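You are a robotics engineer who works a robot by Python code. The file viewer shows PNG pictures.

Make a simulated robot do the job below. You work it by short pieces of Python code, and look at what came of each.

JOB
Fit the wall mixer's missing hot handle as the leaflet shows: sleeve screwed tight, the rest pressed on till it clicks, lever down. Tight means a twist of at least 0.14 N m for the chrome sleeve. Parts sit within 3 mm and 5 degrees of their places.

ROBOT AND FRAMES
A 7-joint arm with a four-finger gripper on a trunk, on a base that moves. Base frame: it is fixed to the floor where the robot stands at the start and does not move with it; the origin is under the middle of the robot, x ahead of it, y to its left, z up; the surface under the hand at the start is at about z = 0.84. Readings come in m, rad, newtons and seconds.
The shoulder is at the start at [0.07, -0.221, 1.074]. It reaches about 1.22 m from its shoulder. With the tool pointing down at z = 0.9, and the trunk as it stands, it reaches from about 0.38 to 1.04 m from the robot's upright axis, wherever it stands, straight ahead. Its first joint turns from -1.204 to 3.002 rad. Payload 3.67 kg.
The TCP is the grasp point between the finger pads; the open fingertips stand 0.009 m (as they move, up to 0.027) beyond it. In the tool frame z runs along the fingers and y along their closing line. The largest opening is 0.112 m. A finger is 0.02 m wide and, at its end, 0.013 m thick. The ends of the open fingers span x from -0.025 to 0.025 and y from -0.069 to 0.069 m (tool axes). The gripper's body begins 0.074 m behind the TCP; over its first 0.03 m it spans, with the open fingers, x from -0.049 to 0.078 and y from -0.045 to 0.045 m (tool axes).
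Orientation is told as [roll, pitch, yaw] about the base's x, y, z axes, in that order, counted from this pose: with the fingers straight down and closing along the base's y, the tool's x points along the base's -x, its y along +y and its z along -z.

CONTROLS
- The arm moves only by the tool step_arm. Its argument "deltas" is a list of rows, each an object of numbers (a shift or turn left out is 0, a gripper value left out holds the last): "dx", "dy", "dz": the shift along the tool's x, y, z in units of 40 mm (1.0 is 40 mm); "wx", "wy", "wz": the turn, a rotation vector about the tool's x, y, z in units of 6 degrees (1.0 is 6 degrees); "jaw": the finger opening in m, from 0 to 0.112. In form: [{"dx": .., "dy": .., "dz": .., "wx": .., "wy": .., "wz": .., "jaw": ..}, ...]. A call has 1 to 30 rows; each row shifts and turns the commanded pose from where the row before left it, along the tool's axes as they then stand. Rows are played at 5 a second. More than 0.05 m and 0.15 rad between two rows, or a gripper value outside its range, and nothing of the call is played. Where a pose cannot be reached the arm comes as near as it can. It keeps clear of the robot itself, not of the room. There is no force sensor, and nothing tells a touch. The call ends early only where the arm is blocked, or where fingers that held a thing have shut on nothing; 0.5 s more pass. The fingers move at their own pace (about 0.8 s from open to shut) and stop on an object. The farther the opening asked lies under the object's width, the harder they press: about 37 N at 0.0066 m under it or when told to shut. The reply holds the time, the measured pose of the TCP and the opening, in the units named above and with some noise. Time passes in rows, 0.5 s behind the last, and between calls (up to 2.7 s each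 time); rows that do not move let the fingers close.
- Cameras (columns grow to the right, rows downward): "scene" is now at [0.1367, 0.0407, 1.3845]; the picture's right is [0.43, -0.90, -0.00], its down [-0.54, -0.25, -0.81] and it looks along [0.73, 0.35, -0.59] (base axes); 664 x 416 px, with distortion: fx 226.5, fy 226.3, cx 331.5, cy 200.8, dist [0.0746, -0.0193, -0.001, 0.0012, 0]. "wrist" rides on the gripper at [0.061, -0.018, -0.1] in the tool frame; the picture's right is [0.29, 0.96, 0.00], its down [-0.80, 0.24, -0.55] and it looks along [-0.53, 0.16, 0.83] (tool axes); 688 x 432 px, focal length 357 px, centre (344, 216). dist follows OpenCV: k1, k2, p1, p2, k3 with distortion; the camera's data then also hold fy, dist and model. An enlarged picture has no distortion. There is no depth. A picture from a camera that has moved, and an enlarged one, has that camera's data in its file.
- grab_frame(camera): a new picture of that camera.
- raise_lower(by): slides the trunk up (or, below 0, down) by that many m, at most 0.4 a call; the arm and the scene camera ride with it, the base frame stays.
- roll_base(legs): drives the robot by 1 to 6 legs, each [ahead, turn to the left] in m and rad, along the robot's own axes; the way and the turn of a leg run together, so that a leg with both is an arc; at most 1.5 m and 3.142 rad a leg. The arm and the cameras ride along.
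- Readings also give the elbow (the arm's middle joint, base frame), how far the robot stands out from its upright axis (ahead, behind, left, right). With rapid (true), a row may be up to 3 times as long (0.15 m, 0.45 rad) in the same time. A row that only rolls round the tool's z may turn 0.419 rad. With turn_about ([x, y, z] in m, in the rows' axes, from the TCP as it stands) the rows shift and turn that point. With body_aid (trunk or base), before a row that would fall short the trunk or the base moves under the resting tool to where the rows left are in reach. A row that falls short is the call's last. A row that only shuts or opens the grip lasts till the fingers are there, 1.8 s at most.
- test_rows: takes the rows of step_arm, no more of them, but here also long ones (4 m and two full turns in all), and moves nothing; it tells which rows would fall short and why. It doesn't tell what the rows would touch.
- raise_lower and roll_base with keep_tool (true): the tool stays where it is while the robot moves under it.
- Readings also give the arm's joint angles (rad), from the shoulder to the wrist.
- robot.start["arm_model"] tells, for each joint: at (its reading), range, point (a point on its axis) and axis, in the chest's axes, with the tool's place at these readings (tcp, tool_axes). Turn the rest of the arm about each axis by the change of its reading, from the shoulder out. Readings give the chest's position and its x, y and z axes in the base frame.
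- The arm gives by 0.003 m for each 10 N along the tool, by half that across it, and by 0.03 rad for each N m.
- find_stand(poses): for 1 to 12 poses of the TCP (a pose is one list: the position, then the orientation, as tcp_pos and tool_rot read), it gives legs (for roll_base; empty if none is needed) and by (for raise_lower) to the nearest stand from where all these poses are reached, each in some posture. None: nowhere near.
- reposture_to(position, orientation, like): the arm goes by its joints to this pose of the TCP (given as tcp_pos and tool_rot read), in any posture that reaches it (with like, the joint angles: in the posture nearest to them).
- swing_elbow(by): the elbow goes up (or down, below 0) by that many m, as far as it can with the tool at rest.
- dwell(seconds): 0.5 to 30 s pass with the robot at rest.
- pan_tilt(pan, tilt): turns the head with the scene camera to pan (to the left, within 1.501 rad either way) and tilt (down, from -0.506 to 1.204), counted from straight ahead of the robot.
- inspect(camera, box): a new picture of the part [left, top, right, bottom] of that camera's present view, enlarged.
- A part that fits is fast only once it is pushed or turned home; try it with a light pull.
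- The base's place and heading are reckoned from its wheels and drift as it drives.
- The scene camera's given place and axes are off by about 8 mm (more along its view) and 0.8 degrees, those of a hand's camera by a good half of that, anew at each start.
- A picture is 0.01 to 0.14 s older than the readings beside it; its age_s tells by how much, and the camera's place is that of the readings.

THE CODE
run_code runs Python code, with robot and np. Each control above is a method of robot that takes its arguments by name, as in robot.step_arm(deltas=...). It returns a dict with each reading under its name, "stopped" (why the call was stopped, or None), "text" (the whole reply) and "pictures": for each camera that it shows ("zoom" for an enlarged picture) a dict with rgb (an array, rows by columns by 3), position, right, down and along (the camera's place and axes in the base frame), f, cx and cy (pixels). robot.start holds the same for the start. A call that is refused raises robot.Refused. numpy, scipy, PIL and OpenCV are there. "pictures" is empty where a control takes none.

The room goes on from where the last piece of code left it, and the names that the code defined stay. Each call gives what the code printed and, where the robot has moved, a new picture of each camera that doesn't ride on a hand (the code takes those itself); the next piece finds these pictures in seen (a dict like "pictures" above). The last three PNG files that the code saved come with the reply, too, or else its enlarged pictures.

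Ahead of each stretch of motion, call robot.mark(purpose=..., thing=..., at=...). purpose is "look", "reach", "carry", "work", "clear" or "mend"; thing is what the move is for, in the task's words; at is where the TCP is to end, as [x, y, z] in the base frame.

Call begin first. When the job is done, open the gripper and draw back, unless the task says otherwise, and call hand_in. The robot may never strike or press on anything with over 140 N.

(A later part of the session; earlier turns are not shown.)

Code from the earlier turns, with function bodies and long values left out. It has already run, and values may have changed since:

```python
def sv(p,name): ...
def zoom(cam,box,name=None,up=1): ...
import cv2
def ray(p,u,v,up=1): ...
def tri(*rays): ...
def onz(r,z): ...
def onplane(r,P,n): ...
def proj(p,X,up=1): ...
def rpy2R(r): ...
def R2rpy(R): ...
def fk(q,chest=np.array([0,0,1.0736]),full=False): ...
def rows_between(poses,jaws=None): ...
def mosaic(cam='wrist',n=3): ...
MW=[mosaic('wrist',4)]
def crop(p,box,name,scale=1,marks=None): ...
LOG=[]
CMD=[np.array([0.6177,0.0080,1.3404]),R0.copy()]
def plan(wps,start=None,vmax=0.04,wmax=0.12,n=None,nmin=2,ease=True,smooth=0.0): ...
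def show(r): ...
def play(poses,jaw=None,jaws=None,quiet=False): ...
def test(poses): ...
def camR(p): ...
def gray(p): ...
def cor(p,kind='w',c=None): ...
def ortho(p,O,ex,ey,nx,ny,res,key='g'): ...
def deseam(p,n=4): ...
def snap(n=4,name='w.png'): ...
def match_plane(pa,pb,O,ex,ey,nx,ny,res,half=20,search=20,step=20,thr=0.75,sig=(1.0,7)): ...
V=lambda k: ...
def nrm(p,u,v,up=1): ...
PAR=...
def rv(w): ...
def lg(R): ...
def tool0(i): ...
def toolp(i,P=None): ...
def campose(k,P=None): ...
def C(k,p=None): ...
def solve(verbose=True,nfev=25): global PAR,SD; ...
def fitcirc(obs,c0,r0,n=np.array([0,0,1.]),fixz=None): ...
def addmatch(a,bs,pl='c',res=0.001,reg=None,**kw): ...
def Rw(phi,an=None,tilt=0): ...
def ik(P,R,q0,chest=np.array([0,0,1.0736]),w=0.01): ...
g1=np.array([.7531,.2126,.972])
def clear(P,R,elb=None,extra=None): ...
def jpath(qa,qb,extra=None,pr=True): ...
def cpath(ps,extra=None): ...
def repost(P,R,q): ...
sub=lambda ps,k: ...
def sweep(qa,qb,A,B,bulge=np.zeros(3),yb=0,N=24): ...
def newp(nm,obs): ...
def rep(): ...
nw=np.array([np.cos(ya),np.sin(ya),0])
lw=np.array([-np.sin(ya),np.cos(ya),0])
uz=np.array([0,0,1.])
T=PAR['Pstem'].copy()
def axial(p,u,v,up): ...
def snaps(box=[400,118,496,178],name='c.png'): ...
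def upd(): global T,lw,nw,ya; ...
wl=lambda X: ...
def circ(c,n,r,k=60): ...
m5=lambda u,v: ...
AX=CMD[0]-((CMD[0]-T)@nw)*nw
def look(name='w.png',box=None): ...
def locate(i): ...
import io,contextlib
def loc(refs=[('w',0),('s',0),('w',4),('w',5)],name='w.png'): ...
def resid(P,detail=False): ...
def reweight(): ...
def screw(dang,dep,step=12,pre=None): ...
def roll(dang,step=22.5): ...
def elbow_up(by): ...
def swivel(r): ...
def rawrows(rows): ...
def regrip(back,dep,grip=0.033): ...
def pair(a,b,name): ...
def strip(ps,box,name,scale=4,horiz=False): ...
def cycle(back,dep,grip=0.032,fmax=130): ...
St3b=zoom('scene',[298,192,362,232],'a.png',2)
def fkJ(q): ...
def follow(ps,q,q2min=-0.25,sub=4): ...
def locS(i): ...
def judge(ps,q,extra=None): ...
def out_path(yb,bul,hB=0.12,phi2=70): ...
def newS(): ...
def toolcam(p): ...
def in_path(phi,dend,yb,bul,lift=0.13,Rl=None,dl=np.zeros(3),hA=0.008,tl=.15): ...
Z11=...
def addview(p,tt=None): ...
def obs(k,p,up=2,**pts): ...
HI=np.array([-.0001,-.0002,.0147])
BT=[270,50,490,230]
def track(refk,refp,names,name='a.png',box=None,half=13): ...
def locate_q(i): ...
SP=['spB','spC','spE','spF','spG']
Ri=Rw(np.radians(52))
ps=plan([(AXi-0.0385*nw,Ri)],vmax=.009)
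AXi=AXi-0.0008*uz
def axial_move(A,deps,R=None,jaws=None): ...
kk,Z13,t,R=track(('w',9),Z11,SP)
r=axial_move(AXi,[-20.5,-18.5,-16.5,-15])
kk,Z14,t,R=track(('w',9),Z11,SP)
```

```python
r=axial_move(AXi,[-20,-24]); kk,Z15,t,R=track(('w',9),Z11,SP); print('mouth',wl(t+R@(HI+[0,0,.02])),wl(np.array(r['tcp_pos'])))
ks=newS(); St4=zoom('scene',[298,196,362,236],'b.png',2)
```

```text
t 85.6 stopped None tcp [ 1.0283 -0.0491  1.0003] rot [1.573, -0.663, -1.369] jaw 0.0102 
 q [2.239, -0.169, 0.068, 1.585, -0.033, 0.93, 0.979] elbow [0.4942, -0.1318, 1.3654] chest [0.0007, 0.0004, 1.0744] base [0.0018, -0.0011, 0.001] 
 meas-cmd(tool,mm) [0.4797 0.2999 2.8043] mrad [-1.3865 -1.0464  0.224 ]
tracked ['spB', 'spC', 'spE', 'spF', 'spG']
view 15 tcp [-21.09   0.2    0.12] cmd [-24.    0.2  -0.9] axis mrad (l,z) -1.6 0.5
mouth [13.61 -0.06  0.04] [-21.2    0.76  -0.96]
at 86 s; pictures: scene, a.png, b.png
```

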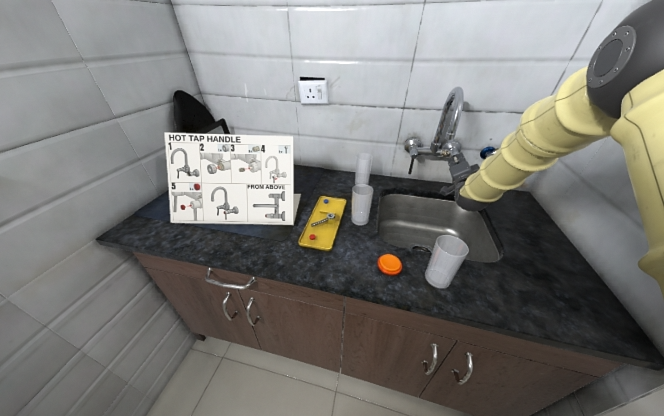

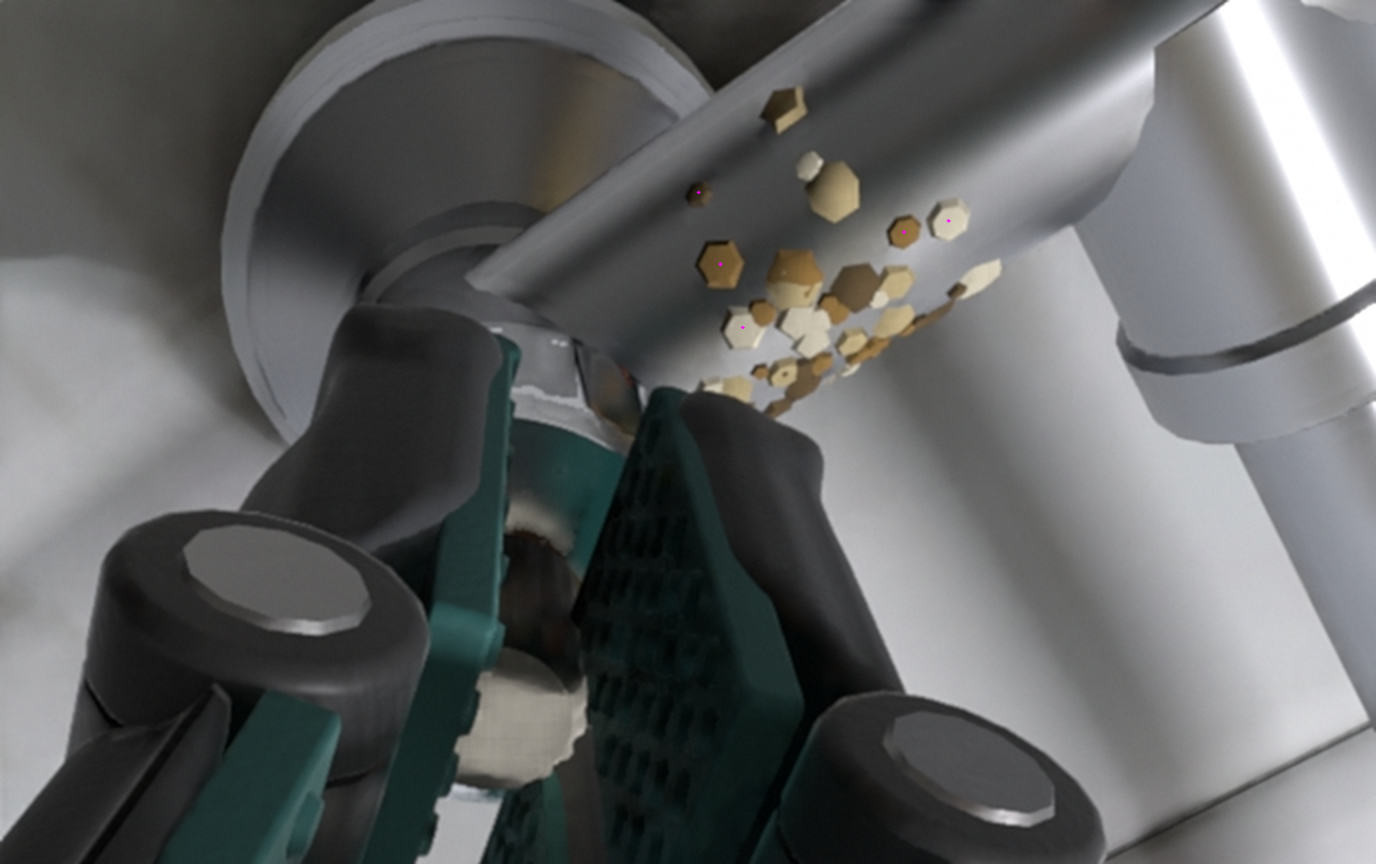

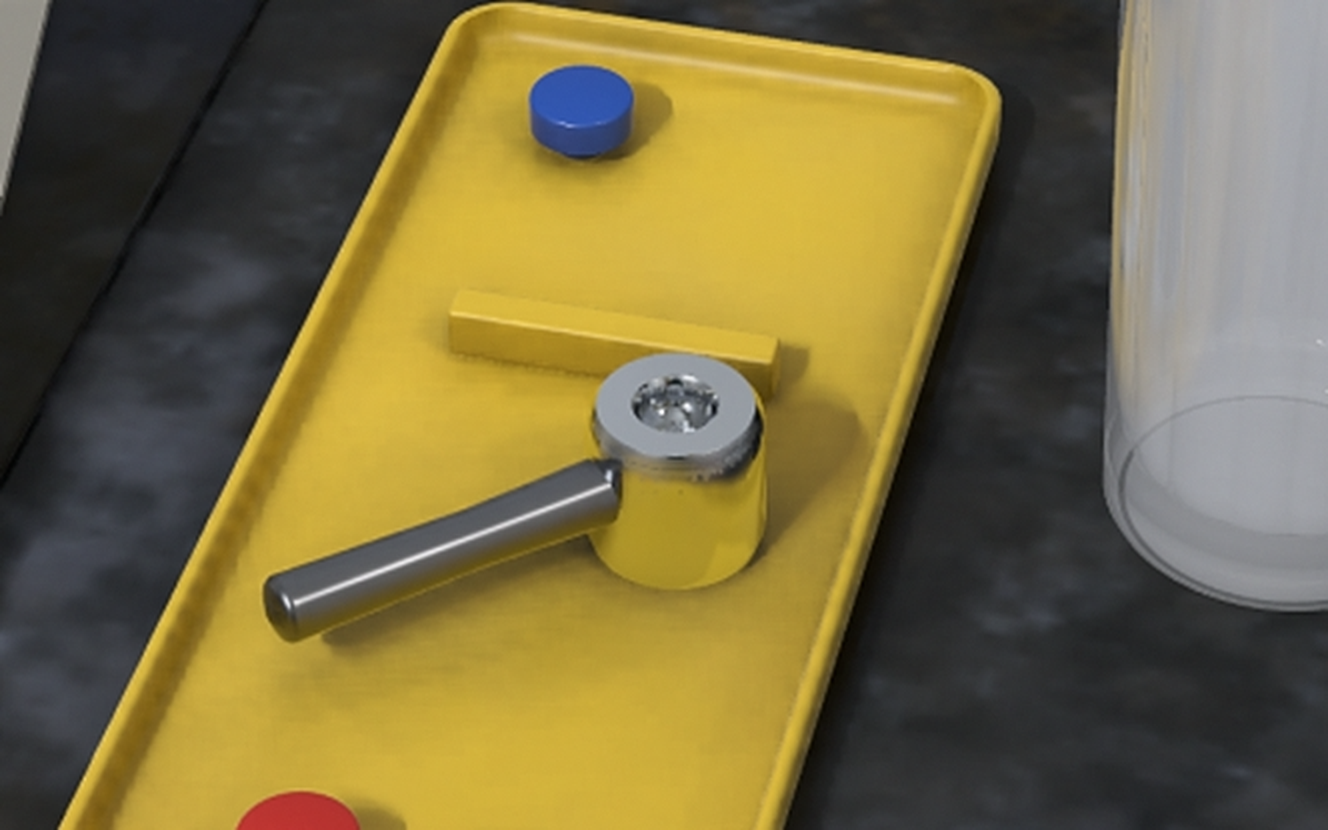

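```python
c=C(ks,St4); hub=onz(ray(c,675.5,404,2),.8735); lev=onz(ray(c,279,609,2),.861); print(hub,lev,np.degrees(np.arctan2(*(lev-hub)[1::-1])))
c8m=C(('w',8)); print([np.degrees(np.arctan2(*(onz(ray(c8m,*q,.5),.8605)-hub)[1::-1])) for q in [(610,549),(680,549.5)]])
qn=np.array(LOG[-1]['r']['joint angles'])
def out_path(yb,bul,Pend,Rend,RB,hB=0.12,phi2=60,dB=[0.01,-0.02],start=None):
    A=(AX-0.13*nw+0.01*uz,Rw(np.radians(phi2),tilt=.17))
    pre=[(AXi-0.075*nw,CMD[1]),A]
    q1=follow(plan(pre,start=start),qn)[0][-1]
    B=(Pend+[dB[0],dB[1],hB],RB); q2,_=ik(*B,np.array([2.35,-.25,.9,1.5,-.5,-1.1,1.0]))
    return plan(pre+sweep(q1,q2,A,B,bulge=bul,yb=yb)+[(Pend,Rend)],start=start,vmax=.046,wmax=.147,smooth=1.)
Rh=rpy2R([0,0,np.radians(-34.8)]); Ph=np.array([hub[0],hub[1],0.912])
for bul,hB in [([-.08,-.03,.06],.16),([-.1,-.03,.08],.15),([-.1,-.03,.06],.17)]:
    ps=out_path(-.05,bul,Ph,Rh,rpy2R([0,0,np.radians(-12)]),hB,dB=[-.02,0]); print(judge(ps,qn),test(ps))
```

```text
[0.6953 0.3028 0.8735] [0.6335 0.3456 0.861 ] 145.25283223247743
[np.float64(143.56389052104055), np.float64(144.0287748502402)]
{'n': 19, 'qend': array([ 2.22, -0.25,  0.85,  1.38, -0.62, -1.03,  1.7 ]), 'q5x': np.float64(-0.1), 'q5max': np.float64(0.62), 'elb': -0.24, 'dq': np.float64(0.21), 'cl': {'g1': 0.02, 'g3': 0.054, 'spout': 0.043}} every row is in reach
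{'n': 20, 'qend': array([ 2.22, -0.25,  0.85,  1.38, -0.62, -1.03,  1.7 ]), 'q5x': np.float64(-0.09), 'q5max': np.float64(0.62), 'elb': -0.239, 'dq': np.float64(0.2), 'cl': {'g1': 0.021, 'g3': 0.054, 'spout': 0.043}} every row is in reach
{'n': 20, 'qend': array([ 2.22, -0.25,  0.85,  1.38, -0.62, -1.03,  1.7 ]), 'q5x': np.float64(-0.09), 'q5max': np.float64(0.62), 'elb': -0.239, 'dq': np.float64(0.22), 'cl': {'g1': 0.021, 'g3': 0.054, 'spout': 0.043}} every row is in reach
at 86 s; pictures: scene
```

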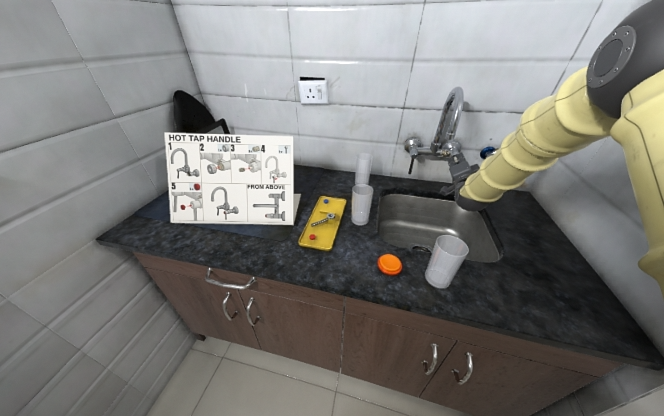

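```python
st=(AXi-0.022*nw,CMD[1].copy()); Rh=rpy2R([0,0,np.radians(-35.2)])
ps=out_path(-.05,[-.1,-.03,.07],Ph,Rh,rpy2R([0,0,np.radians(-12)]),.16,dB=[-.02,0.005],start=st)
ps=ps[:-1]+[((ps[-2][0]*.25+ps[-1][0]*.75),ps[-1][1]),ps[-1]]
g=[round(clear(P,R)['g1'],3) for P,R in ps]; print(g,[round(P[2],3) for P,R in ps])
if min(g[:-4])>0.03:
    robot.mark(purpose='clear',thing='white splined insert',at=st[0].tolist())
    r=axial_move(AXi,[-22,-22],jaws=[None,0.028])
    if r['grip_width']>0.024:
        robot.mark(purpose='reach',thing='lever handle',at=[float(hub[0]),float(hub[1]),0.883])
        n=len(ps)-1
        r=play(ps,jaws=[None]*9+list(np.linspace(.032,.044,4))+[None]*(n-13))
        m=snap(); kh=('w',len(MW)-1); ks=newS(); S16=zoom('scene',[298,196,362,236],'b.png',2); Sm16=zoom('scene',[425,135,485,175],'c.png',2)
        addmatch(kh,[('w',0),('s',0),('w',2)],search=8,step=16,half=15); reweight(); t,R=locate(kh[1]); print(t,t-CMD[0],lg(R@CMD[1].T))
```

```text
[0.226, 0.226, 0.216, 0.204, 0.18, 0.152, 0.13, 0.114, 0.079, 0.045, 0.03, 0.034, 0.038, 0.051, 0.064, 0.075, 0.053, 0.04, 0.038, 0.03, 0.023, 0.021] [np.float64(1.0), np.float64(1.0), np.float64(1.002), np.float64(1.008), np.float64(1.014), np.float64(1.019), np.float64(1.025), np.float64(1.03), np.float64(1.036), np.float64(1.042), np.float64(1.047), np.float64(1.052), np.float64(1.055), np.float64(1.058), np.float64(1.062), np.float64(1.065), np.float64(1.028), np.float64(0.984), np.float64(0.947), np.float64(0.923), np.float64(0.915), np.float64(0.912)]
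at 86 s; pictures: none, as the robot has not moved
```

```python
ps=out_path(-.05,[-.1,-.03,.10],Ph,Rh,rpy2R([0,0,np.radians(-12)]),.16,dB=[-.025,0.008],start=st,phi2=68)
ps=ps[:-1]+[((ps[-2][0]*.25+ps[-1][0]*.75),ps[-1][1]),ps[-1]]
g=[round(clear(P,R)['g1'],3) for P,R in ps]; j=judge(ps,qn); t1=test(ps); print(g,j,t1)
if min(g[:-4])>0.04 and t1.startswith('every') and j['cl'].get('spout',1)>0.03:
    robot.mark(purpose='clear',thing='white splined insert',at=st[0].tolist())
    r=axial_move(AXi,[-22,-22],jaws=[None,0.028])
    if r['grip_width']>0.024:
        robot.mark(purpose='reach',thing='lever handle',at=[float(hub[0]),float(hub[1]),0.883])
        n=len(ps)-1
        r=play(ps,jaws=[None]*9+list(np.linspace(.032,.044,4))+[None]*(n-13))
        m=snap(); kh=('w',len(MW)-1); ks=newS(); S16=zoom('scene',[298,196,362,236],'b.png',2); Sm16=zoom('scene',[425,135,485,175],'c.png',2)
        addmatch(kh,[('w',0),('s',0),('w',2)],search=8,step=16,half=15); reweight(); t,R=locate(kh[1]); print(t,t-CMD[0],lg(R@CMD[1].T))
```

```text
[0.226, 0.226, 0.216, 0.205, 0.19, 0.164, 0.144, 0.134, 0.108, 0.079, 0.065, 0.066, 0.072, 0.072, 0.078, 0.082, 0.083, 0.056, 0.043, 0.039, 0.03, 0.024, 0.021] {'n': 22, 'qend': array([ 2.22, -0.25,  0.85,  1.38, -0.62, -1.03,  1.71]), 'q5x': np.float64(-0.07), 'q5max': np.float64(0.62), 'elb': -0.265, 'dq': np.float64(0.19), 'cl': {'g1': 0.021, 'g3': 0.056, 'spout': 0.038}} every row is in reach
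t 86.6 stopped None tcp [ 1.0278 -0.0496  0.9992] rot [1.574, -0.661, -1.372] jaw 0.0279 
 q [2.234, -0.171, 0.068, 1.581, -0.03, 0.932, 0.977] elbow [0.4947, -0.1318, 1.3626] chest [-0.0002, 0.0, 1.0741] base [0.0016, -0.0011, 0.001] 
 meas-cmd(tool,mm) [ 0.8505 -0.8063  0.2137] mrad [-0.5432 -3.4166  2.2196]
t 92.8 stopped None tcp [0.6971 0.3023 0.9131] rot [-0.002, 0.002, -0.61] jaw 0.0436 
 q [2.112, -0.169, 1.0, 1.377, -0.84, -1.129, 1.82] elbow [0.5179, -0.104, 1.3143] chest [-0.0004, -0.0003, 1.0739] base [0.0016, -0.0011, 0.001] 
 meas-cmd(tool,mm) [-1.7901  0.6632 -1.1   ] mrad [ 2.0044  1.9956 -4.3579]
view 16 [0.6366 0.3232 1.0129]
('w', 16) ('w', 0) c 26 [-0.5423  0.4576  0.9096] [0.1581 0.2696]
('w', 16) ('s', 0) c 38 [-0.827   0.6085  0.9386] [0.2486 0.3892]
('w', 16) ('w', 2) c few 2
view 16 tcp [-275.21  412.45  -88.04] cmd [-276.41  412.61  -89.26] axis mrad (l,z) -0.4 -1000.0
[0.6965 0.3029 0.9132] [0.0012 0.0001 0.0012] [-0.001   0.0031  0.0047]
at 93 s; pictures: scene, w.png, b.png, c.png
```

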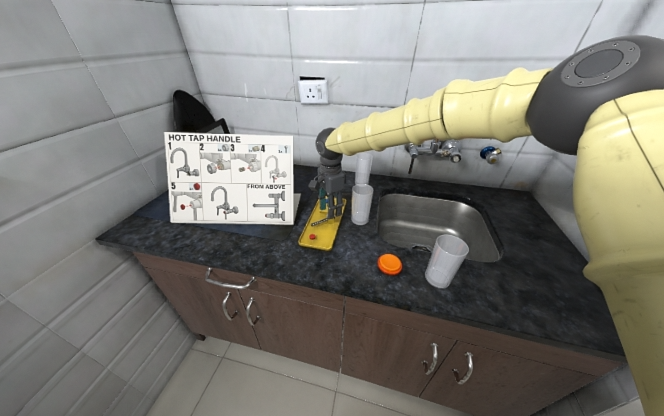

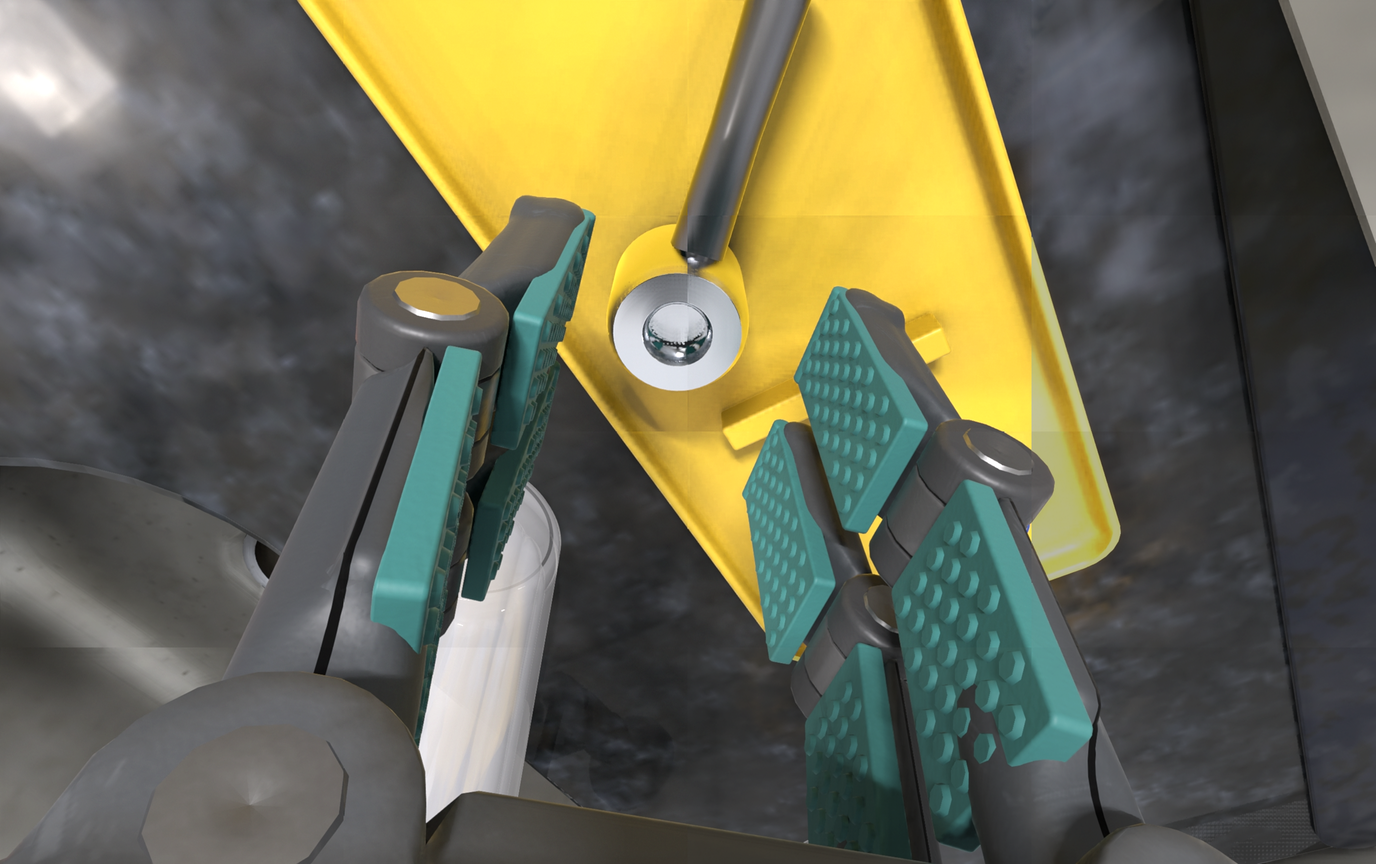

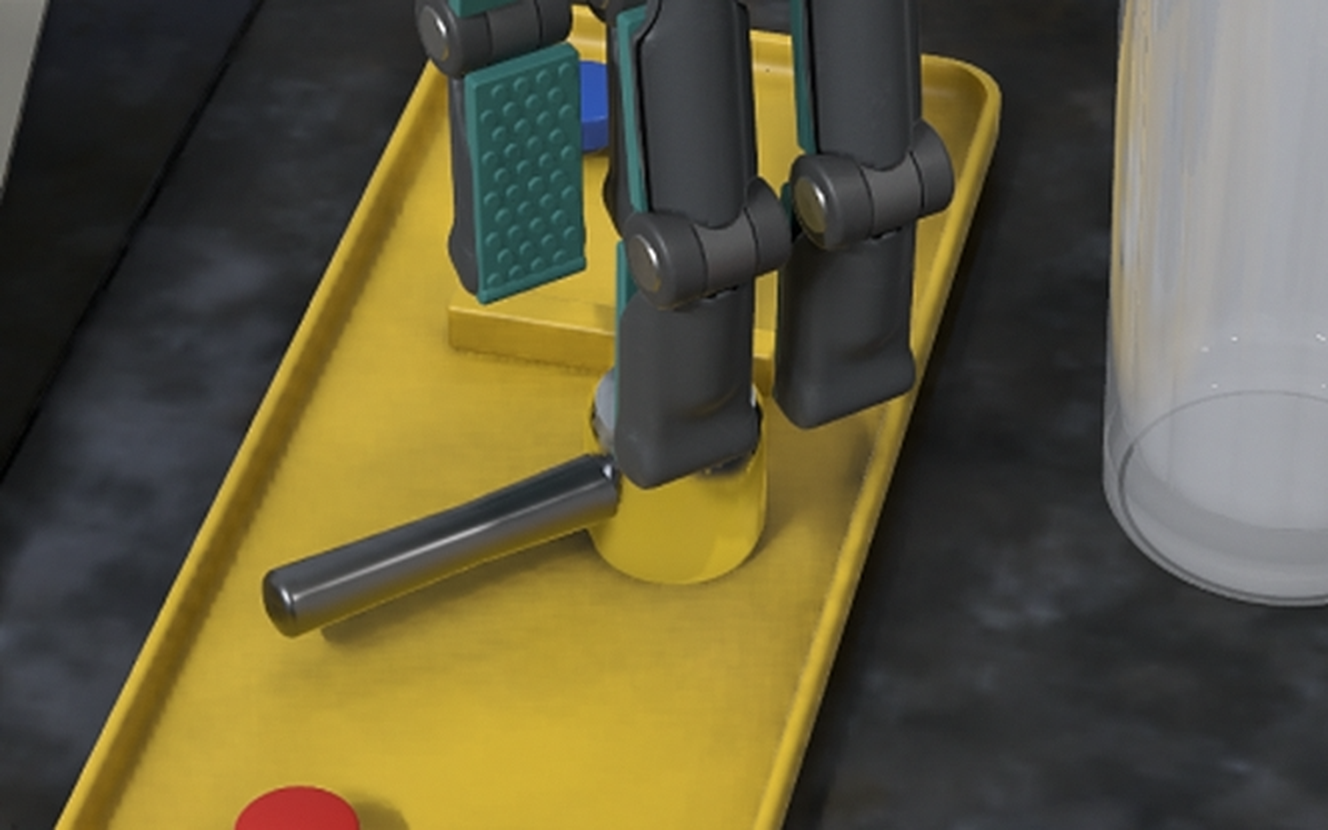

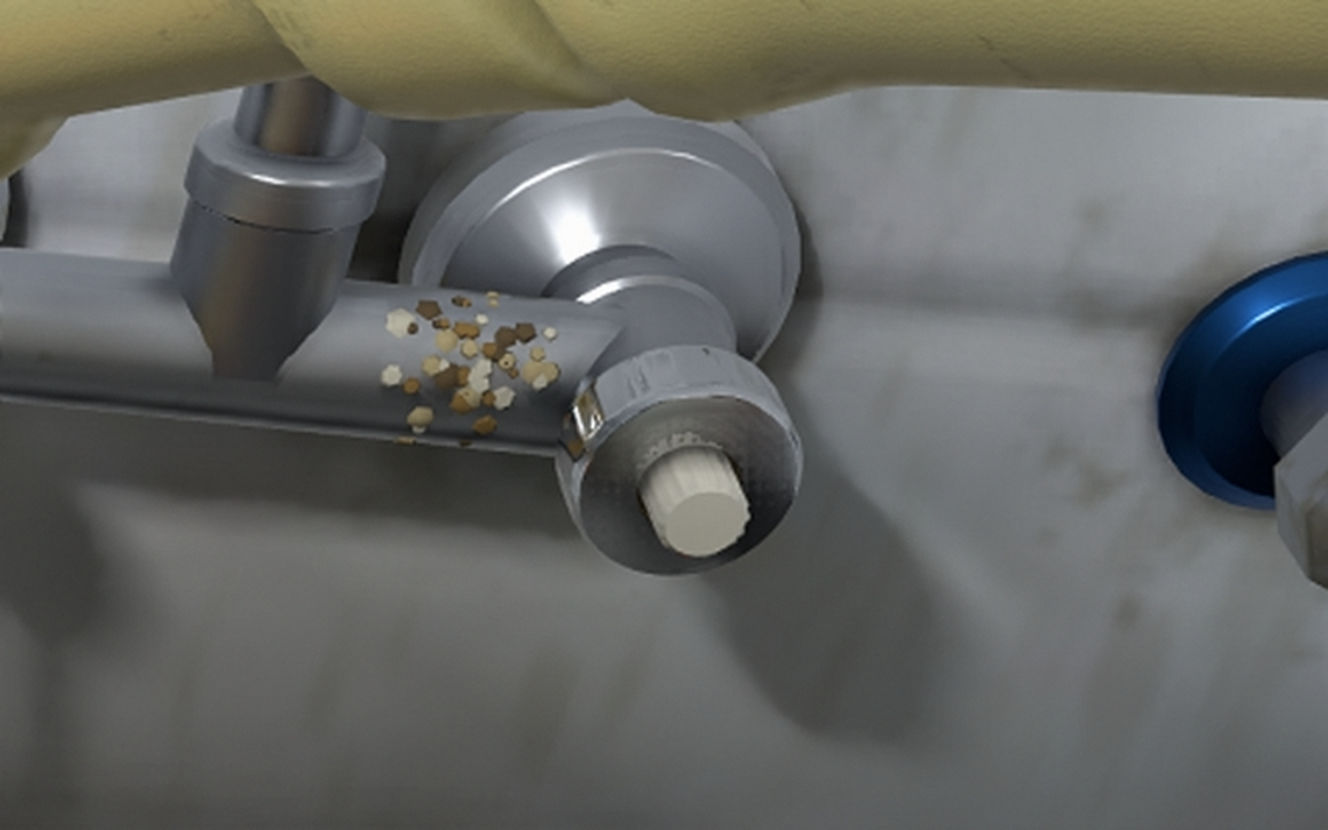

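```python
ch=C(kh); X,e=tri(ray(ch,677.5,332,.5),ray(C(('w',7)),590.5,686.5,.5),ray(C(('s',5),St3b),673.5,488,2)); print(X,e,R.T@(X-t))
hub=onz(ray(ch,677.5,332,.5),X[2]); dh=R.T@(hub-t); print(dh)
for q in [(699.5,250),(739,125),(777.5,0)]:
    p=R.T@(onz(ray(ch,*q,.5),.861)-hub); print(p,np.degrees(np.arctan2(p[1],p[0])))
print('div',tri(ray(ch,738,451,.5),ray(C(('s',5),St3b),776,424,2)))
cc=[circ(hub-uz*a,uz,r_) for a,r_ in[(0,.0072),(0,.0133),(.012,.0152),(.0295,.0155)]]
crop(ch,(1180,400,1540,820),'a.png',2.5,[proj(ch,x) for x in cc]);
print(clear(np.array([hub[0],hub[1],.883]),Rh), R.T@(g1-np.array([hub[0],hub[1],.883])))
```

```text
[0.6954 0.3028 0.8728] [0.0003, 0.0004, 0.0004] [ 0.0007 -0.0005  0.0405]
[ 0.001  -0.0005  0.0405]
[0.0144 0.0005 0.0118] 1.9950281964061747
[0.0404 0.0003 0.0118] 0.4228779985277081
[ 0.0622 -0.      0.0119] -0.039095665379763674
div (array([0.7424, 0.3045, 0.8522]), [0.0003, 0.0003])
{'g1': 0.013352451592759107, 'g2': 0.1939702475651086, 'g3': 0.275822101450482, 'spout': 0.3155400105429144, 'cold': 0.3218290973251262, 'valve': 0.561777543625597, 'leaf': 0.0822316409065037} [-0.099  -0.0412 -0.0891]
at 93 s; pictures: a.png
```

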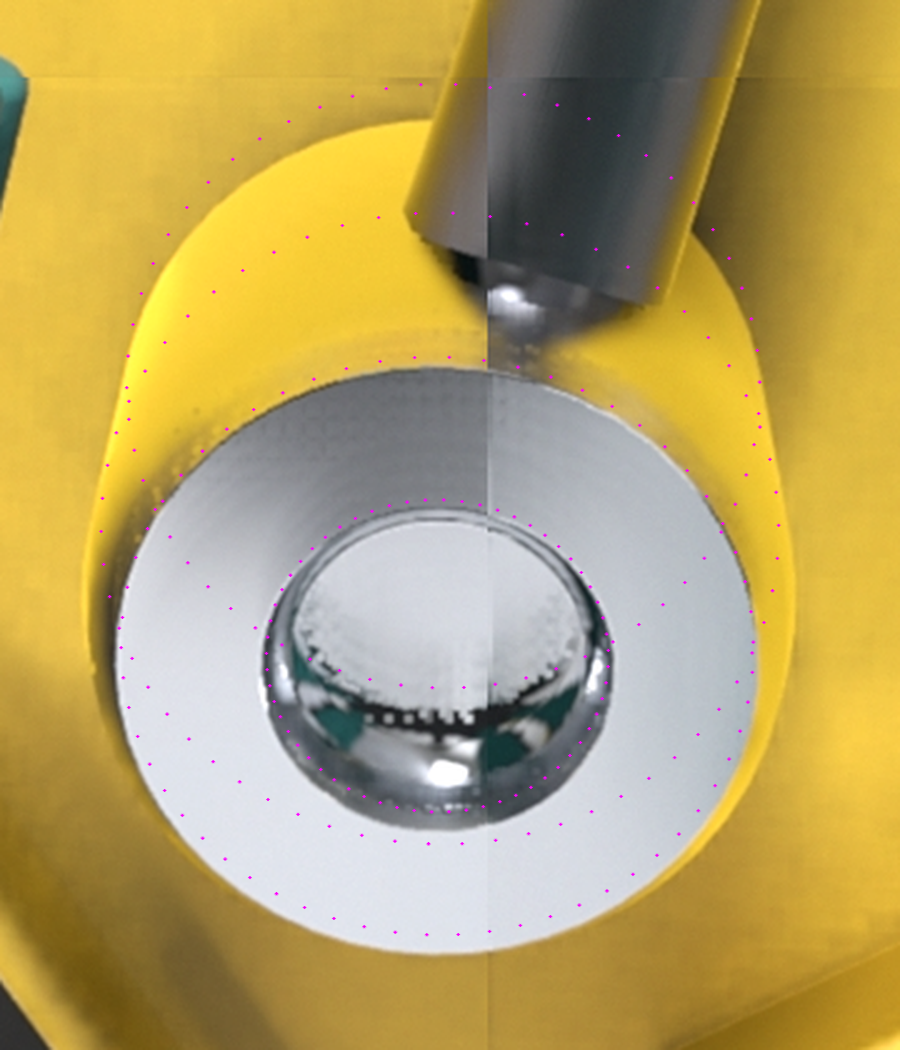

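```python
Pg=np.array([CMD[0][0]-0.0003,CMD[0][1],0.8826]); Rg=rv([0.0005,-0.002,0])@CMD[1]
ps=plan([(Pg,Rg)],vmax=0.012); n=len(ps)-1; ps+=[ps[-1]]*3
r=play(ps,jaws=[None]*n+[0.038,0.031,0.021])
BH=[230,0,470,240]
Z17=zoom('wrist',BH,'a.png',2); S17=zoom('scene',[305,172,385,232],'b.png',2)
```

```text
t 95.7 stopped None tcp [0.6957 0.303  0.8819] rot [0.004, 0.0, -0.614] jaw 0.0283 
 q [2.087, -0.182, 0.974, 1.389, -0.86, -1.084, 1.841] elbow [0.5229, -0.0979, 1.3054] chest [-0.0004, -0.0003, 1.074] base [0.0016, -0.0011, 0.001] 
 meas-cmd(tool,mm) [-0.4868  0.6     0.7016] mrad [-2.4388  1.3471 -0.3532]
at 96 s; pictures: scene, a.png, b.png
```

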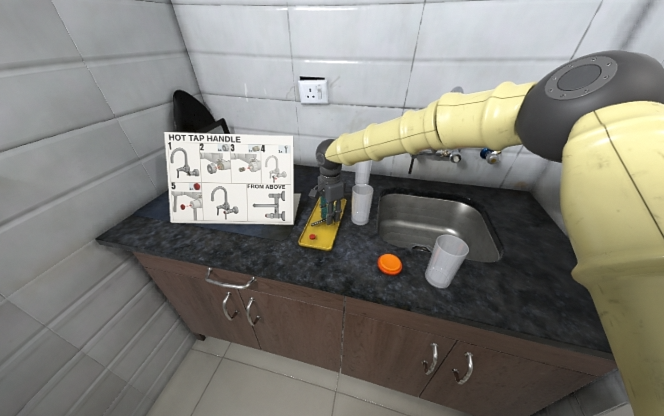

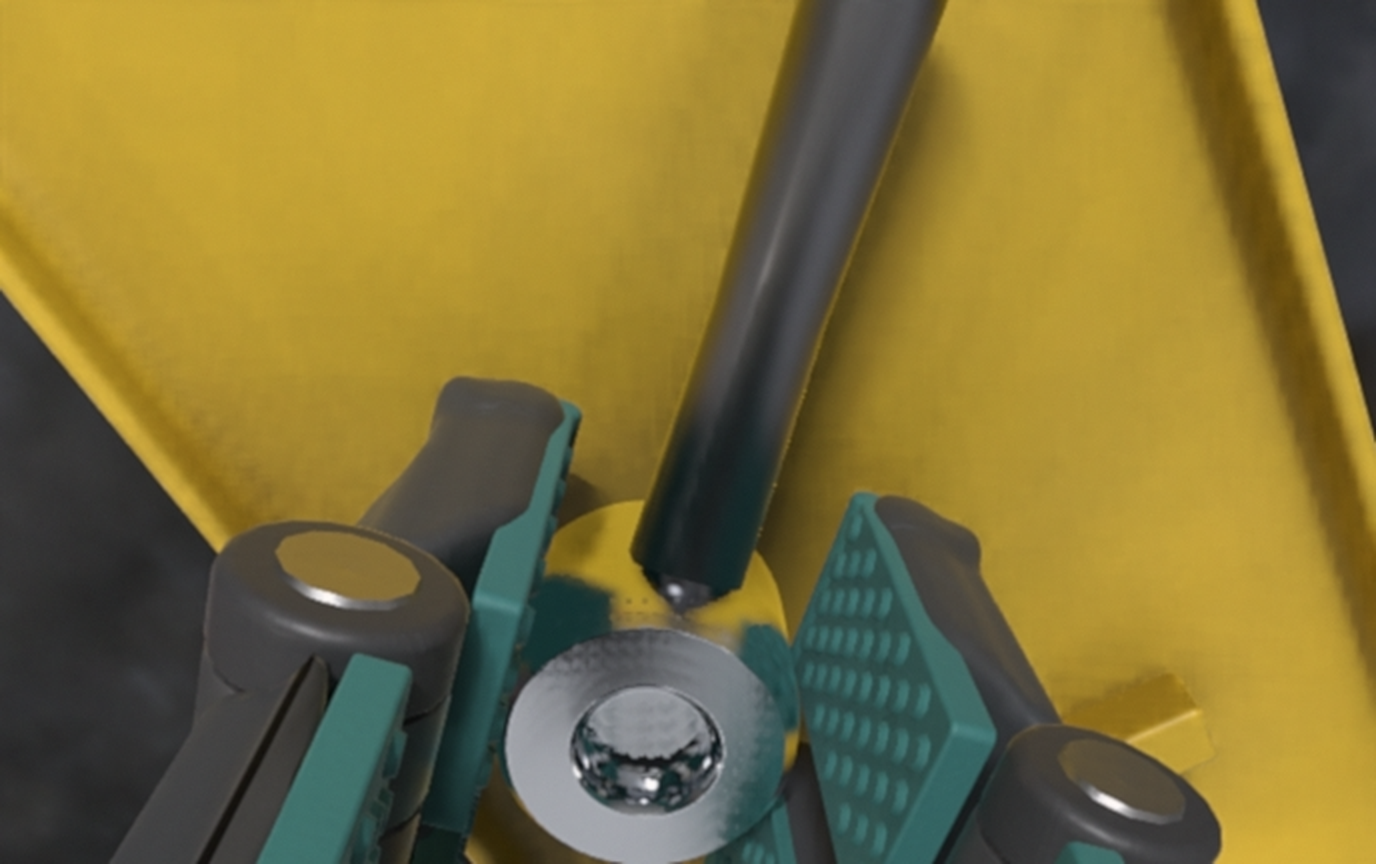

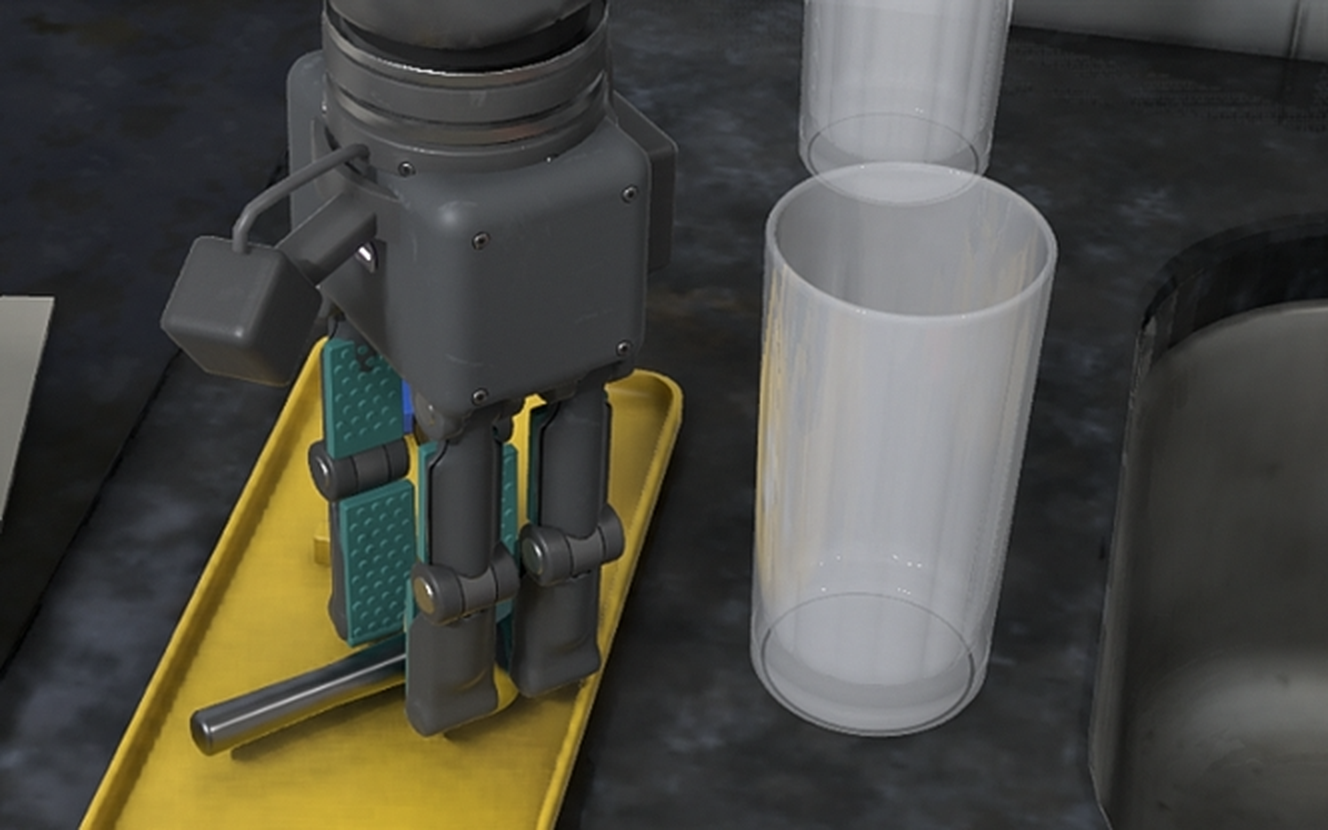

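```python
Z17b=zoom('wrist',[270,140,410,250]); tc=toolcam(Z17)
pts=[(505,745),(787,750),(647,628),(647,864),(547,663),(747,665),(547,830)]
for z in (.0085,.0095,.0105): print(fitcirc([ray(tc,*q,2) for q in pts],[0,0,z],.0133,fixz=z))
HH=fitcirc([ray(tc,*q,2) for q in pts],[0,0,.0095],.0133,fixz=.0095)[0][:3]
for q in [(686,570),(773,300),(871,0)]:
    p=onz(ray(tc,*q,2),.0213)-HH; print(p,np.degrees(np.arctan2(p[1],p[0])))
tc=toolcam(Z17b); cc=[circ(HH+uz*a,uz,r_) for a,r_ in[(0,.0072),(0,.0133),(.029,.0152)]]
crop(tc,(150,0,540,432),'a.png',2,[proj(tc,x) for x in cc]);
qn=np.array(LOG[-1]['r']['joint angles']); LEV=np.array([[x,0,.0215,.007] for x in (.02,.04,.06,.075)]+[[0,0,.028,.016]])
for yb in (-.1,0,.1):
  for yl in (20,40):
    ps=in_path(0,.07,yb,[-.09,-.03,.12],lift=0.19,Rl=rpy2R([0,0,np.radians(yl)]),dl=np.array([-.04,.02,0]),hA=0.02,tl=.2); print(yb,yl,judge(ps,qn,LEV),test(ps)[:50])
print([round(clear(P,R,None,LEV)['g1'],3) for P,R in ps])
```

```text
(array([-0.0003,  0.    ,  0.0085,  0.0135]), np.float64(6.96618846685066e-05))
(array([-0.0009,  0.0002,  0.0095,  0.0137]), np.float64(7.03239485192453e-05))
(array([-0.0015,  0.0004,  0.0105,  0.0138]), np.float64(7.098601236999732e-05))
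[ 0.0146 -0.0004  0.0118] -1.3705518183488605
[ 0.0415 -0.0008  0.0118] -1.1226290117643705
[ 0.0652 -0.0011  0.0118] -0.9849572206854746
-0.1 20 {'n': 24, 'qend': array([ 1.58,  0.68,  1.64,  1.75, -2.85, -0.88,  1.35]), 'q5x': np.float64(-1.88), 'q5max': np.float64(2.85), 'elb': -0.648, 'dq': np.float64(0.5), 'cl': {'g1': 0.014}} would fall short: row 21, 22, 23, 24 (row 21: join
-0.1 40 {'n': 27, 'qend': array([ 1.37,  0.75,  1.85,  1.89, -2.84, -0.96,  1.24]), 'q5x': np.float64(-1.73), 'q5max': np.float64(2.84), 'elb': -0.645, 'dq': np.float64(0.74), 'cl': {'g1': 0.014}} would fall short: row 24, 25, 26, 27 (row 24: join
0 20 {'n': 24, 'qend': array([ 1.69,  0.66,  1.55,  1.64, -2.84, -0.77,  1.39]), 'q5x': np.float64(-1.82), 'q5max': np.float64(2.84), 'elb': -0.655, 'dq': np.float64(0.49), 'cl': {'g1': 0.014}} would fall short: row 21, 22, 23, 24 (row 21: join
0 40 {'n': 27, 'qend': array([ 1.74,  0.59,  1.41,  1.6 , -2.84, -0.8 ,  1.51]), 'q5x': np.float64(-1.9), 'q5max': np.float64(2.84), 'elb': -0.619, 'dq': np.float64(0.29), 'cl': {'g1': 0.014}} would fall short: row 25, 26, 27 (row 25: joint 5 
0.1 20 {'n': 25, 'qend': array([ 1.26,  0.67,  2.06,  1.8 , -2.84, -0.91,  1.01]), 'q5x': np.float64(-1.81), 'q5max': np.float64(2.84), 'elb': -0.638, 'dq': np.float64(0.85), 'cl': {'g1': 0.014}} would fall short: row 22, 23, 24, 25 (row 22: join
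0.1 40 {'n': 27, 'qend': array([ 1.65,  0.64,  1.52,  1.55, -2.83, -0.68,  1.38]), 'q5x': np.float64(-1.82), 'q5max': np.float64(2.83), 'elb': -0.623, 'dq': np.float64(0.32), 'cl': {'g1': 0.014}} would fall short: row 25, 26, 27 (row 25: joint 5 
[0.014, 0.014, 0.035, 0.036, 0.037, 0.037, 0.039, 0.044, 0.054, 0.067, 0.081, 0.097, 0.105, 0.101, 0.081, 0.052, 0.031, 0.02, 0.019, 0.035, 0.066, 0.108, 0.151, 0.188, 0.219, 0.229, 0.228, 0.23]
at 96 s; pictures: scene, a.png
```

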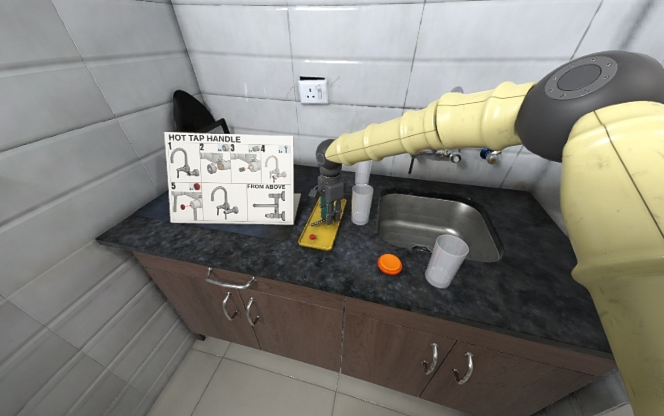

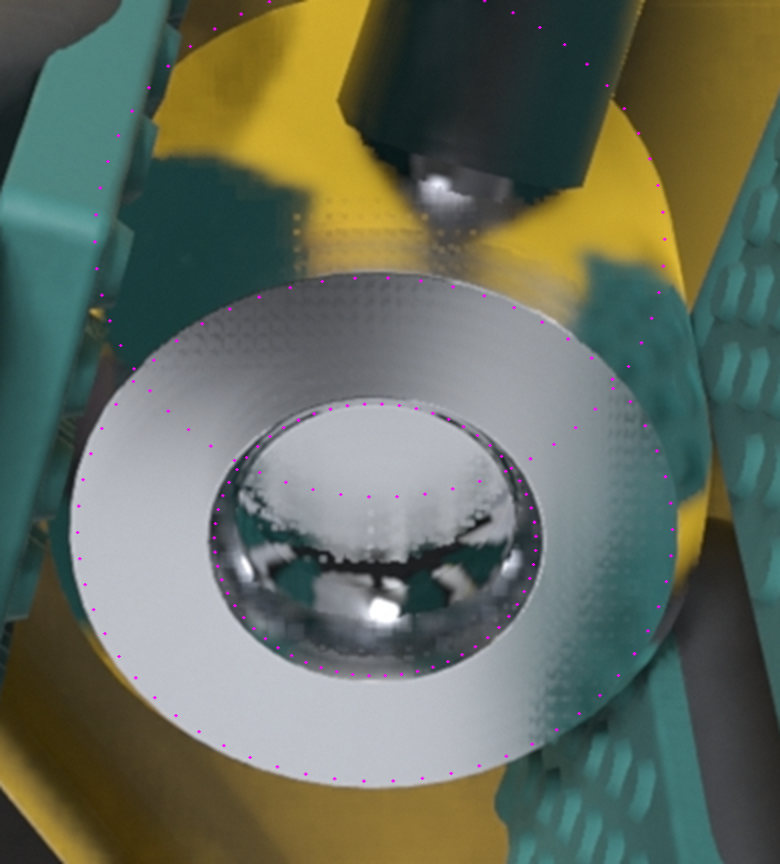

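```python
HH=np.array([-0.0002,0,0.0084])
def in_path2(phiA,phi,dend,yb,bul,lift,Rl,dl,hA=0.02,tl=.2,Aend=None):
    B=(CMD[0]+[0,0,lift]+dl,Rl); pre=[(CMD[0]+[-0.002,0.002,0.05],CMD[1]),B]
    q1=follow(plan(pre),qn)[0][-1]
    A=(AX-0.14*nw+hA*uz,Rw(np.radians(phiA),tilt=tl)); q2,_=ik(*A,np.array([2.45,-.05,.2,1.9,-.05,.9,np.radians(phiA)]))
    return plan(pre+sweep(q1,q2,B,A,bulge=bul,yb=yb)+[(Aend-dend*nw,Rw(np.radians(phi)))],vmax=.045,wmax=.145,smooth=1.2)
AXh=T-0.0006*uz
for yl,phiA in ((-20,80),(-20,60),(0,60),(0,45),(20,45),(20,30)):
  for yb in (-.1,.1):
    ps=in_path2(phiA,.7,.07,yb,[-.09,-.03,.10],.19,rpy2R([0,0,np.radians(yl)]),np.array([-.035,.005,0]),Aend=AXh); print(yl,phiA,yb,judge(ps,qn,LEV),round(min(clear(P,R,None,LEV)['g1'] for P,R in ps[8:]),3),test(ps)[:30])
```

```text
-20 80 -0.1 {'n': 29, 'qend': array([ 2.3 , -0.25, -0.  ,  1.72, -0.02,  1.01,  0.19]), 'q5x': np.float64(-0.98), 'q5max': np.float64(1.27), 'elb': -0.34, 'dq': np.float64(0.34), 'cl': {'g1': 0.014, 'g3': 0.056, 'spout': 0.056}} 0.025 every row is in reach
-20 80 0.1 {'n': 28, 'qend': array([ 2.3 , -0.25, -0.  ,  1.72, -0.02,  1.01,  0.19]), 'q5x': np.float64(-1.35), 'q5max': np.float64(1.35), 'elb': -0.395, 'dq': np.float64(0.45), 'cl': {'g1': 0.014, 'g3': 0.056, 'spout': 0.054}} 0.026 every row is in reach
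-20 60 -0.1 {'n': 26, 'qend': array([ 2.37, -0.24,  0.24,  1.73, -2.83, -0.96,  3.  ]), 'q5x': np.float64(-1.62), 'q5max': np.float64(2.83), 'elb': -0.559, 'dq': np.float64(0.5), 'cl': {'g1': 0.014, 'g3': 0.056, 'spout': 0.05}} 0.022 would fall short: row 18, 19, 
-20 60 0.1 {'n': 26, 'qend': array([ 1.55,  0.76,  1.7 ,  1.87, -2.86, -0.91,  1.54]), 'q5x': np.float64(-2.01), 'q5max': np.float64(2.86), 'elb': -0.639, 'dq': np.float64(0.65), 'cl': {'g1': 0.014, 'g3': 0.056, 'spout': 0.05}} 0.024 every row is in reach
0 60 -0.1 {'n': 27, 'qend': array([ 1.99,  0.59,  1.08,  1.82, -2.85, -0.9 ,  2.29]), 'q5x': np.float64(-1.64), 'q5max': np.float64(2.85), 'elb': -0.621, 'dq': np.float64(0.5), 'cl': {'g1': 0.01, 'g3': 0.057, 'spout': 0.055}} 0.01 every row is in reach
0 60 0.1 {'n': 27, 'qend': array([ 1.97,  0.6 ,  1.11,  1.8 , -2.85, -0.88,  2.11]), 'q5x': np.float64(-1.95), 'q5max': np.float64(2.85), 'elb': -0.626, 'dq': np.float64(0.49), 'cl': {'g1': 0.013, 'g3': 0.057, 'spout': 0.054}} 0.013 every row is in reach
0 45 -0.1 {'n': 26, 'qend': array([ 1.51,  0.69,  1.76,  1.66, -2.84, -0.75,  1.23]), 'q5x': np.float64(-1.6), 'q5max': np.float64(2.84), 'elb': -0.648, 'dq': np.float64(0.97), 'cl': {'g1': 0.004, 'g3': 0.057, 'spout': 0.052}} 0.004 would fall short: row 19, 20, 
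0 45 0.1 {'n': 26, 'qend': array([ 1.12,  0.64,  2.26,  1.79, -2.85, -0.87,  0.97]), 'q5x': np.float64(-1.8), 'q5max': np.float64(2.85), 'elb': -0.644, 'dq': np.float64(0.87), 'cl': {'g1': 0.012, 'g3': 0.057, 'spout': 0.052}} 0.012 every row is in reach
20 45 -0.1 {'n': 28, 'qend': array([ 1.96,  0.61,  1.16,  1.82, -2.86, -0.9 ,  2.1 ]), 'q5x': np.float64(-1.87), 'q5max': np.float64(2.86), 'elb': -0.629, 'dq': np.float64(0.44), 'cl': {'g1': 0.001, 'g3': 0.057, 'spout': 0.056}} 0.001 would fall short: row 22, 23, 
20 45 0.1 {'n': 28, 'qend': array([ 1.46,  0.82,  1.76,  2.39, -2.85, -1.43,  1.93]), 'q5x': np.float64(-1.74), 'q5max': np.float64(2.85), 'elb': -0.662, 'dq': np.float64(0.43), 'cl': {'g1': 0.01, 'g3': 0.057, 'spout': 0.055}} 0.01 every row is in reach
20 30 -0.1 {'n': 26, 'qend': array([ 1.53,  0.66,  1.82,  1.7 , -2.83, -0.85,  1.2 ]), 'q5x': np.float64(-1.68), 'q5max': np.float64(2.83), 'elb': -0.632, 'dq': np.float64(0.69), 'cl': {'g1': 0.005, 'g3': 0.058, 'spout': 0.057}} 0.005 would fall short: row 21, 22, 
20 30 0.1 {'n': 26, 'qend': array([ 2.17,  0.44,  0.85,  1.78, -2.85, -0.88,  2.3 ]), 'q5x': np.float64(-1.82), 'q5max': np.float64(2.85), 'elb': -0.654, 'dq': np.float64(0.9), 'cl': {'g1': 0.01, 'g3': 0.058, 'spout': 0.057}} 0.01 every row is in reach
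at 96 s; pictures: scene
```

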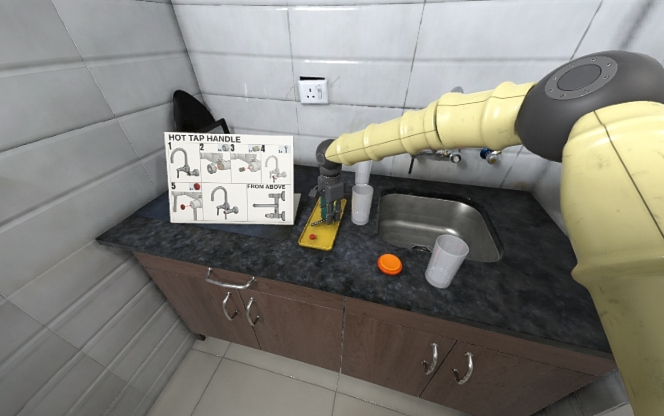

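```python
res=[]
for yl,phiA in ((-35,115),(-35,100),(-35,88),(-25,90)):
  for yb in (-.45,-.3,-.1):
    ps=in_path2(phiA,.7,.07,yb,[-.11,-.04,.11],.19,rpy2R([0,0,np.radians(yl)]),np.array([-.035,.0,0]),Aend=AXh); print(yl,phiA,yb,judge(ps,qn,LEV),round(min(clear(P,R,None,LEV)['g1'] for P,R in ps[7:]),3),test(ps)[:30])
```

```text
-35 115 -0.45 {'n': 36, 'qend': array([ 2.3 , -0.25, -0.  ,  1.72, -0.02,  1.01,  0.19]), 'q5x': np.float64(-0.83), 'q5max': np.float64(0.88), 'elb': -0.472, 'dq': np.float64(1.62), 'cl': {'g1': 0.014, 'g3': 0.054, 'spout': 0.051}} 0.045 would fall short: row 18, 19, 
-35 115 -0.3 {'n': 35, 'qend': array([ 2.3 , -0.25, -0.  ,  1.72, -0.02,  1.01,  0.19]), 'q5x': np.float64(-0.92), 'q5max': np.float64(0.94), 'elb': -0.415, 'dq': np.float64(1.6), 'cl': {'g1': 0.014, 'g3': 0.054, 'spout': 0.051}} 0.046 would fall short: row 17, 18, 
-35 115 -0.1 {'n': 34, 'qend': array([ 2.3 , -0.25, -0.  ,  1.72, -0.02,  1.01,  0.19]), 'q5x': np.float64(-1.01), 'q5max': np.float64(1.01), 'elb': -0.326, 'dq': np.float64(0.25), 'cl': {'g1': 0.014, 'g3': 0.054, 'spout': 0.051}} 0.047 every row is in reach
-35 100 -0.45 {'n': 33, 'qend': array([ 2.3 , -0.25, -0.  ,  1.72, -0.02,  1.01,  0.19]), 'q5x': np.float64(-1.03), 'q5max': np.float64(1.08), 'elb': -0.274, 'dq': np.float64(1.22), 'cl': {'g1': 0.014, 'g3': 0.055, 'spout': 0.051}} 0.044 would fall short: row 18, 19, 
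-35 100 -0.3 {'n': 32, 'qend': array([ 2.3 , -0.25, -0.  ,  1.72, -0.02,  1.01,  0.19]), 'q5x': np.float64(0.02), 'q5max': np.float64(1.03), 'elb': -0.294, 'dq': np.float64(1.05), 'cl': {'g1': 0.014, 'g3': 0.055, 'spout': 0.05}} 0.045 would fall short: row 19, 20, 
-35 100 -0.1 {'n': 31, 'qend': array([ 2.3 , -0.25, -0.  ,  1.72, -0.02,  1.01,  0.19]), 'q5x': np.float64(-1.05), 'q5max': np.float64(1.09), 'elb': -0.333, 'dq': np.float64(0.31), 'cl': {'g1': 0.014, 'g3': 0.055, 'spout': 0.049}} 0.047 every row is in reach
-35 88 -0.45 {'n': 31, 'qend': array([ 2.3 , -0.25, -0.  ,  1.72, -0.02,  1.01,  0.19]), 'q5x': np.float64(-1.15), 'q5max': np.float64(2.25), 'elb': -0.345, 'dq': np.float64(3.62), 'cl': {'g1': 0.014, 'g3': 0.055, 'spout': 0.051}} 0.044 would fall short: row 19, 20, 
-35 88 -0.3 {'n': 30, 'qend': array([ 2.33, -0.18, -0.26,  1.34,  2.42, -0.64, -2.23]), 'q5x': np.float64(-1.12), 'q5max': np.float64(2.42), 'elb': -0.298, 'dq': np.float64(3.57), 'cl': {'g1': 0.014, 'g3': 0.055, 'spout': 0.052}} 0.047 would fall short: row 19, 20, 
-35 88 -0.1 {'n': 30, 'qend': array([ 2.3 , -0.25, -0.  ,  1.72, -0.02,  1.01,  0.19]), 'q5x': np.float64(-1.17), 'q5max': np.float64(1.17), 'elb': -0.338, 'dq': np.float64(0.4), 'cl': {'g1': 0.014, 'g3': 0.055, 'spout': 0.051}} 0.047 every row is in reach
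-25 90 -0.45 {'n': 32, 'qend': array([ 2.3 , -0.25, -0.  ,  1.72, -0.02,  1.01,  0.19]), 'q5x': np.float64(-1.16), 'q5max': np.float64(1.73), 'elb': -0.388, 'dq': np.float64(3.11), 'cl': {'g1': 0.014, 'g3': 0.055, 'spout': 0.052}} 0.04 would fall short: row 20, 21, 
-25 90 -0.3 {'n': 31, 'qend': array([ 2.3 , -0.25, -0.  ,  1.72, -0.02,  1.01,  0.19]), 'q5x': np.float64(-0.26), 'q5max': np.float64(1.15), 'elb': -0.305, 'dq': np.float64(0.89), 'cl': {'g1': 0.014, 'g3': 0.055, 'spout': 0.052}} 0.041 would fall short: row 19, 20, 
-25 90 -0.1 {'n': 30, 'qend': array([ 2.3 , -0.25, -0.  ,  1.72, -0.02,  1.01,  0.19]), 'q5x': np.float64(-1.15), 'q5max': np.float64(1.19), 'elb': -0.344, 'dq': np.float64(0.42), 'cl': {'g1': 0.014, 'g3': 0.055, 'spout': 0.052}} 0.043 every row is in reach
at 96 s; pictures: scene
```

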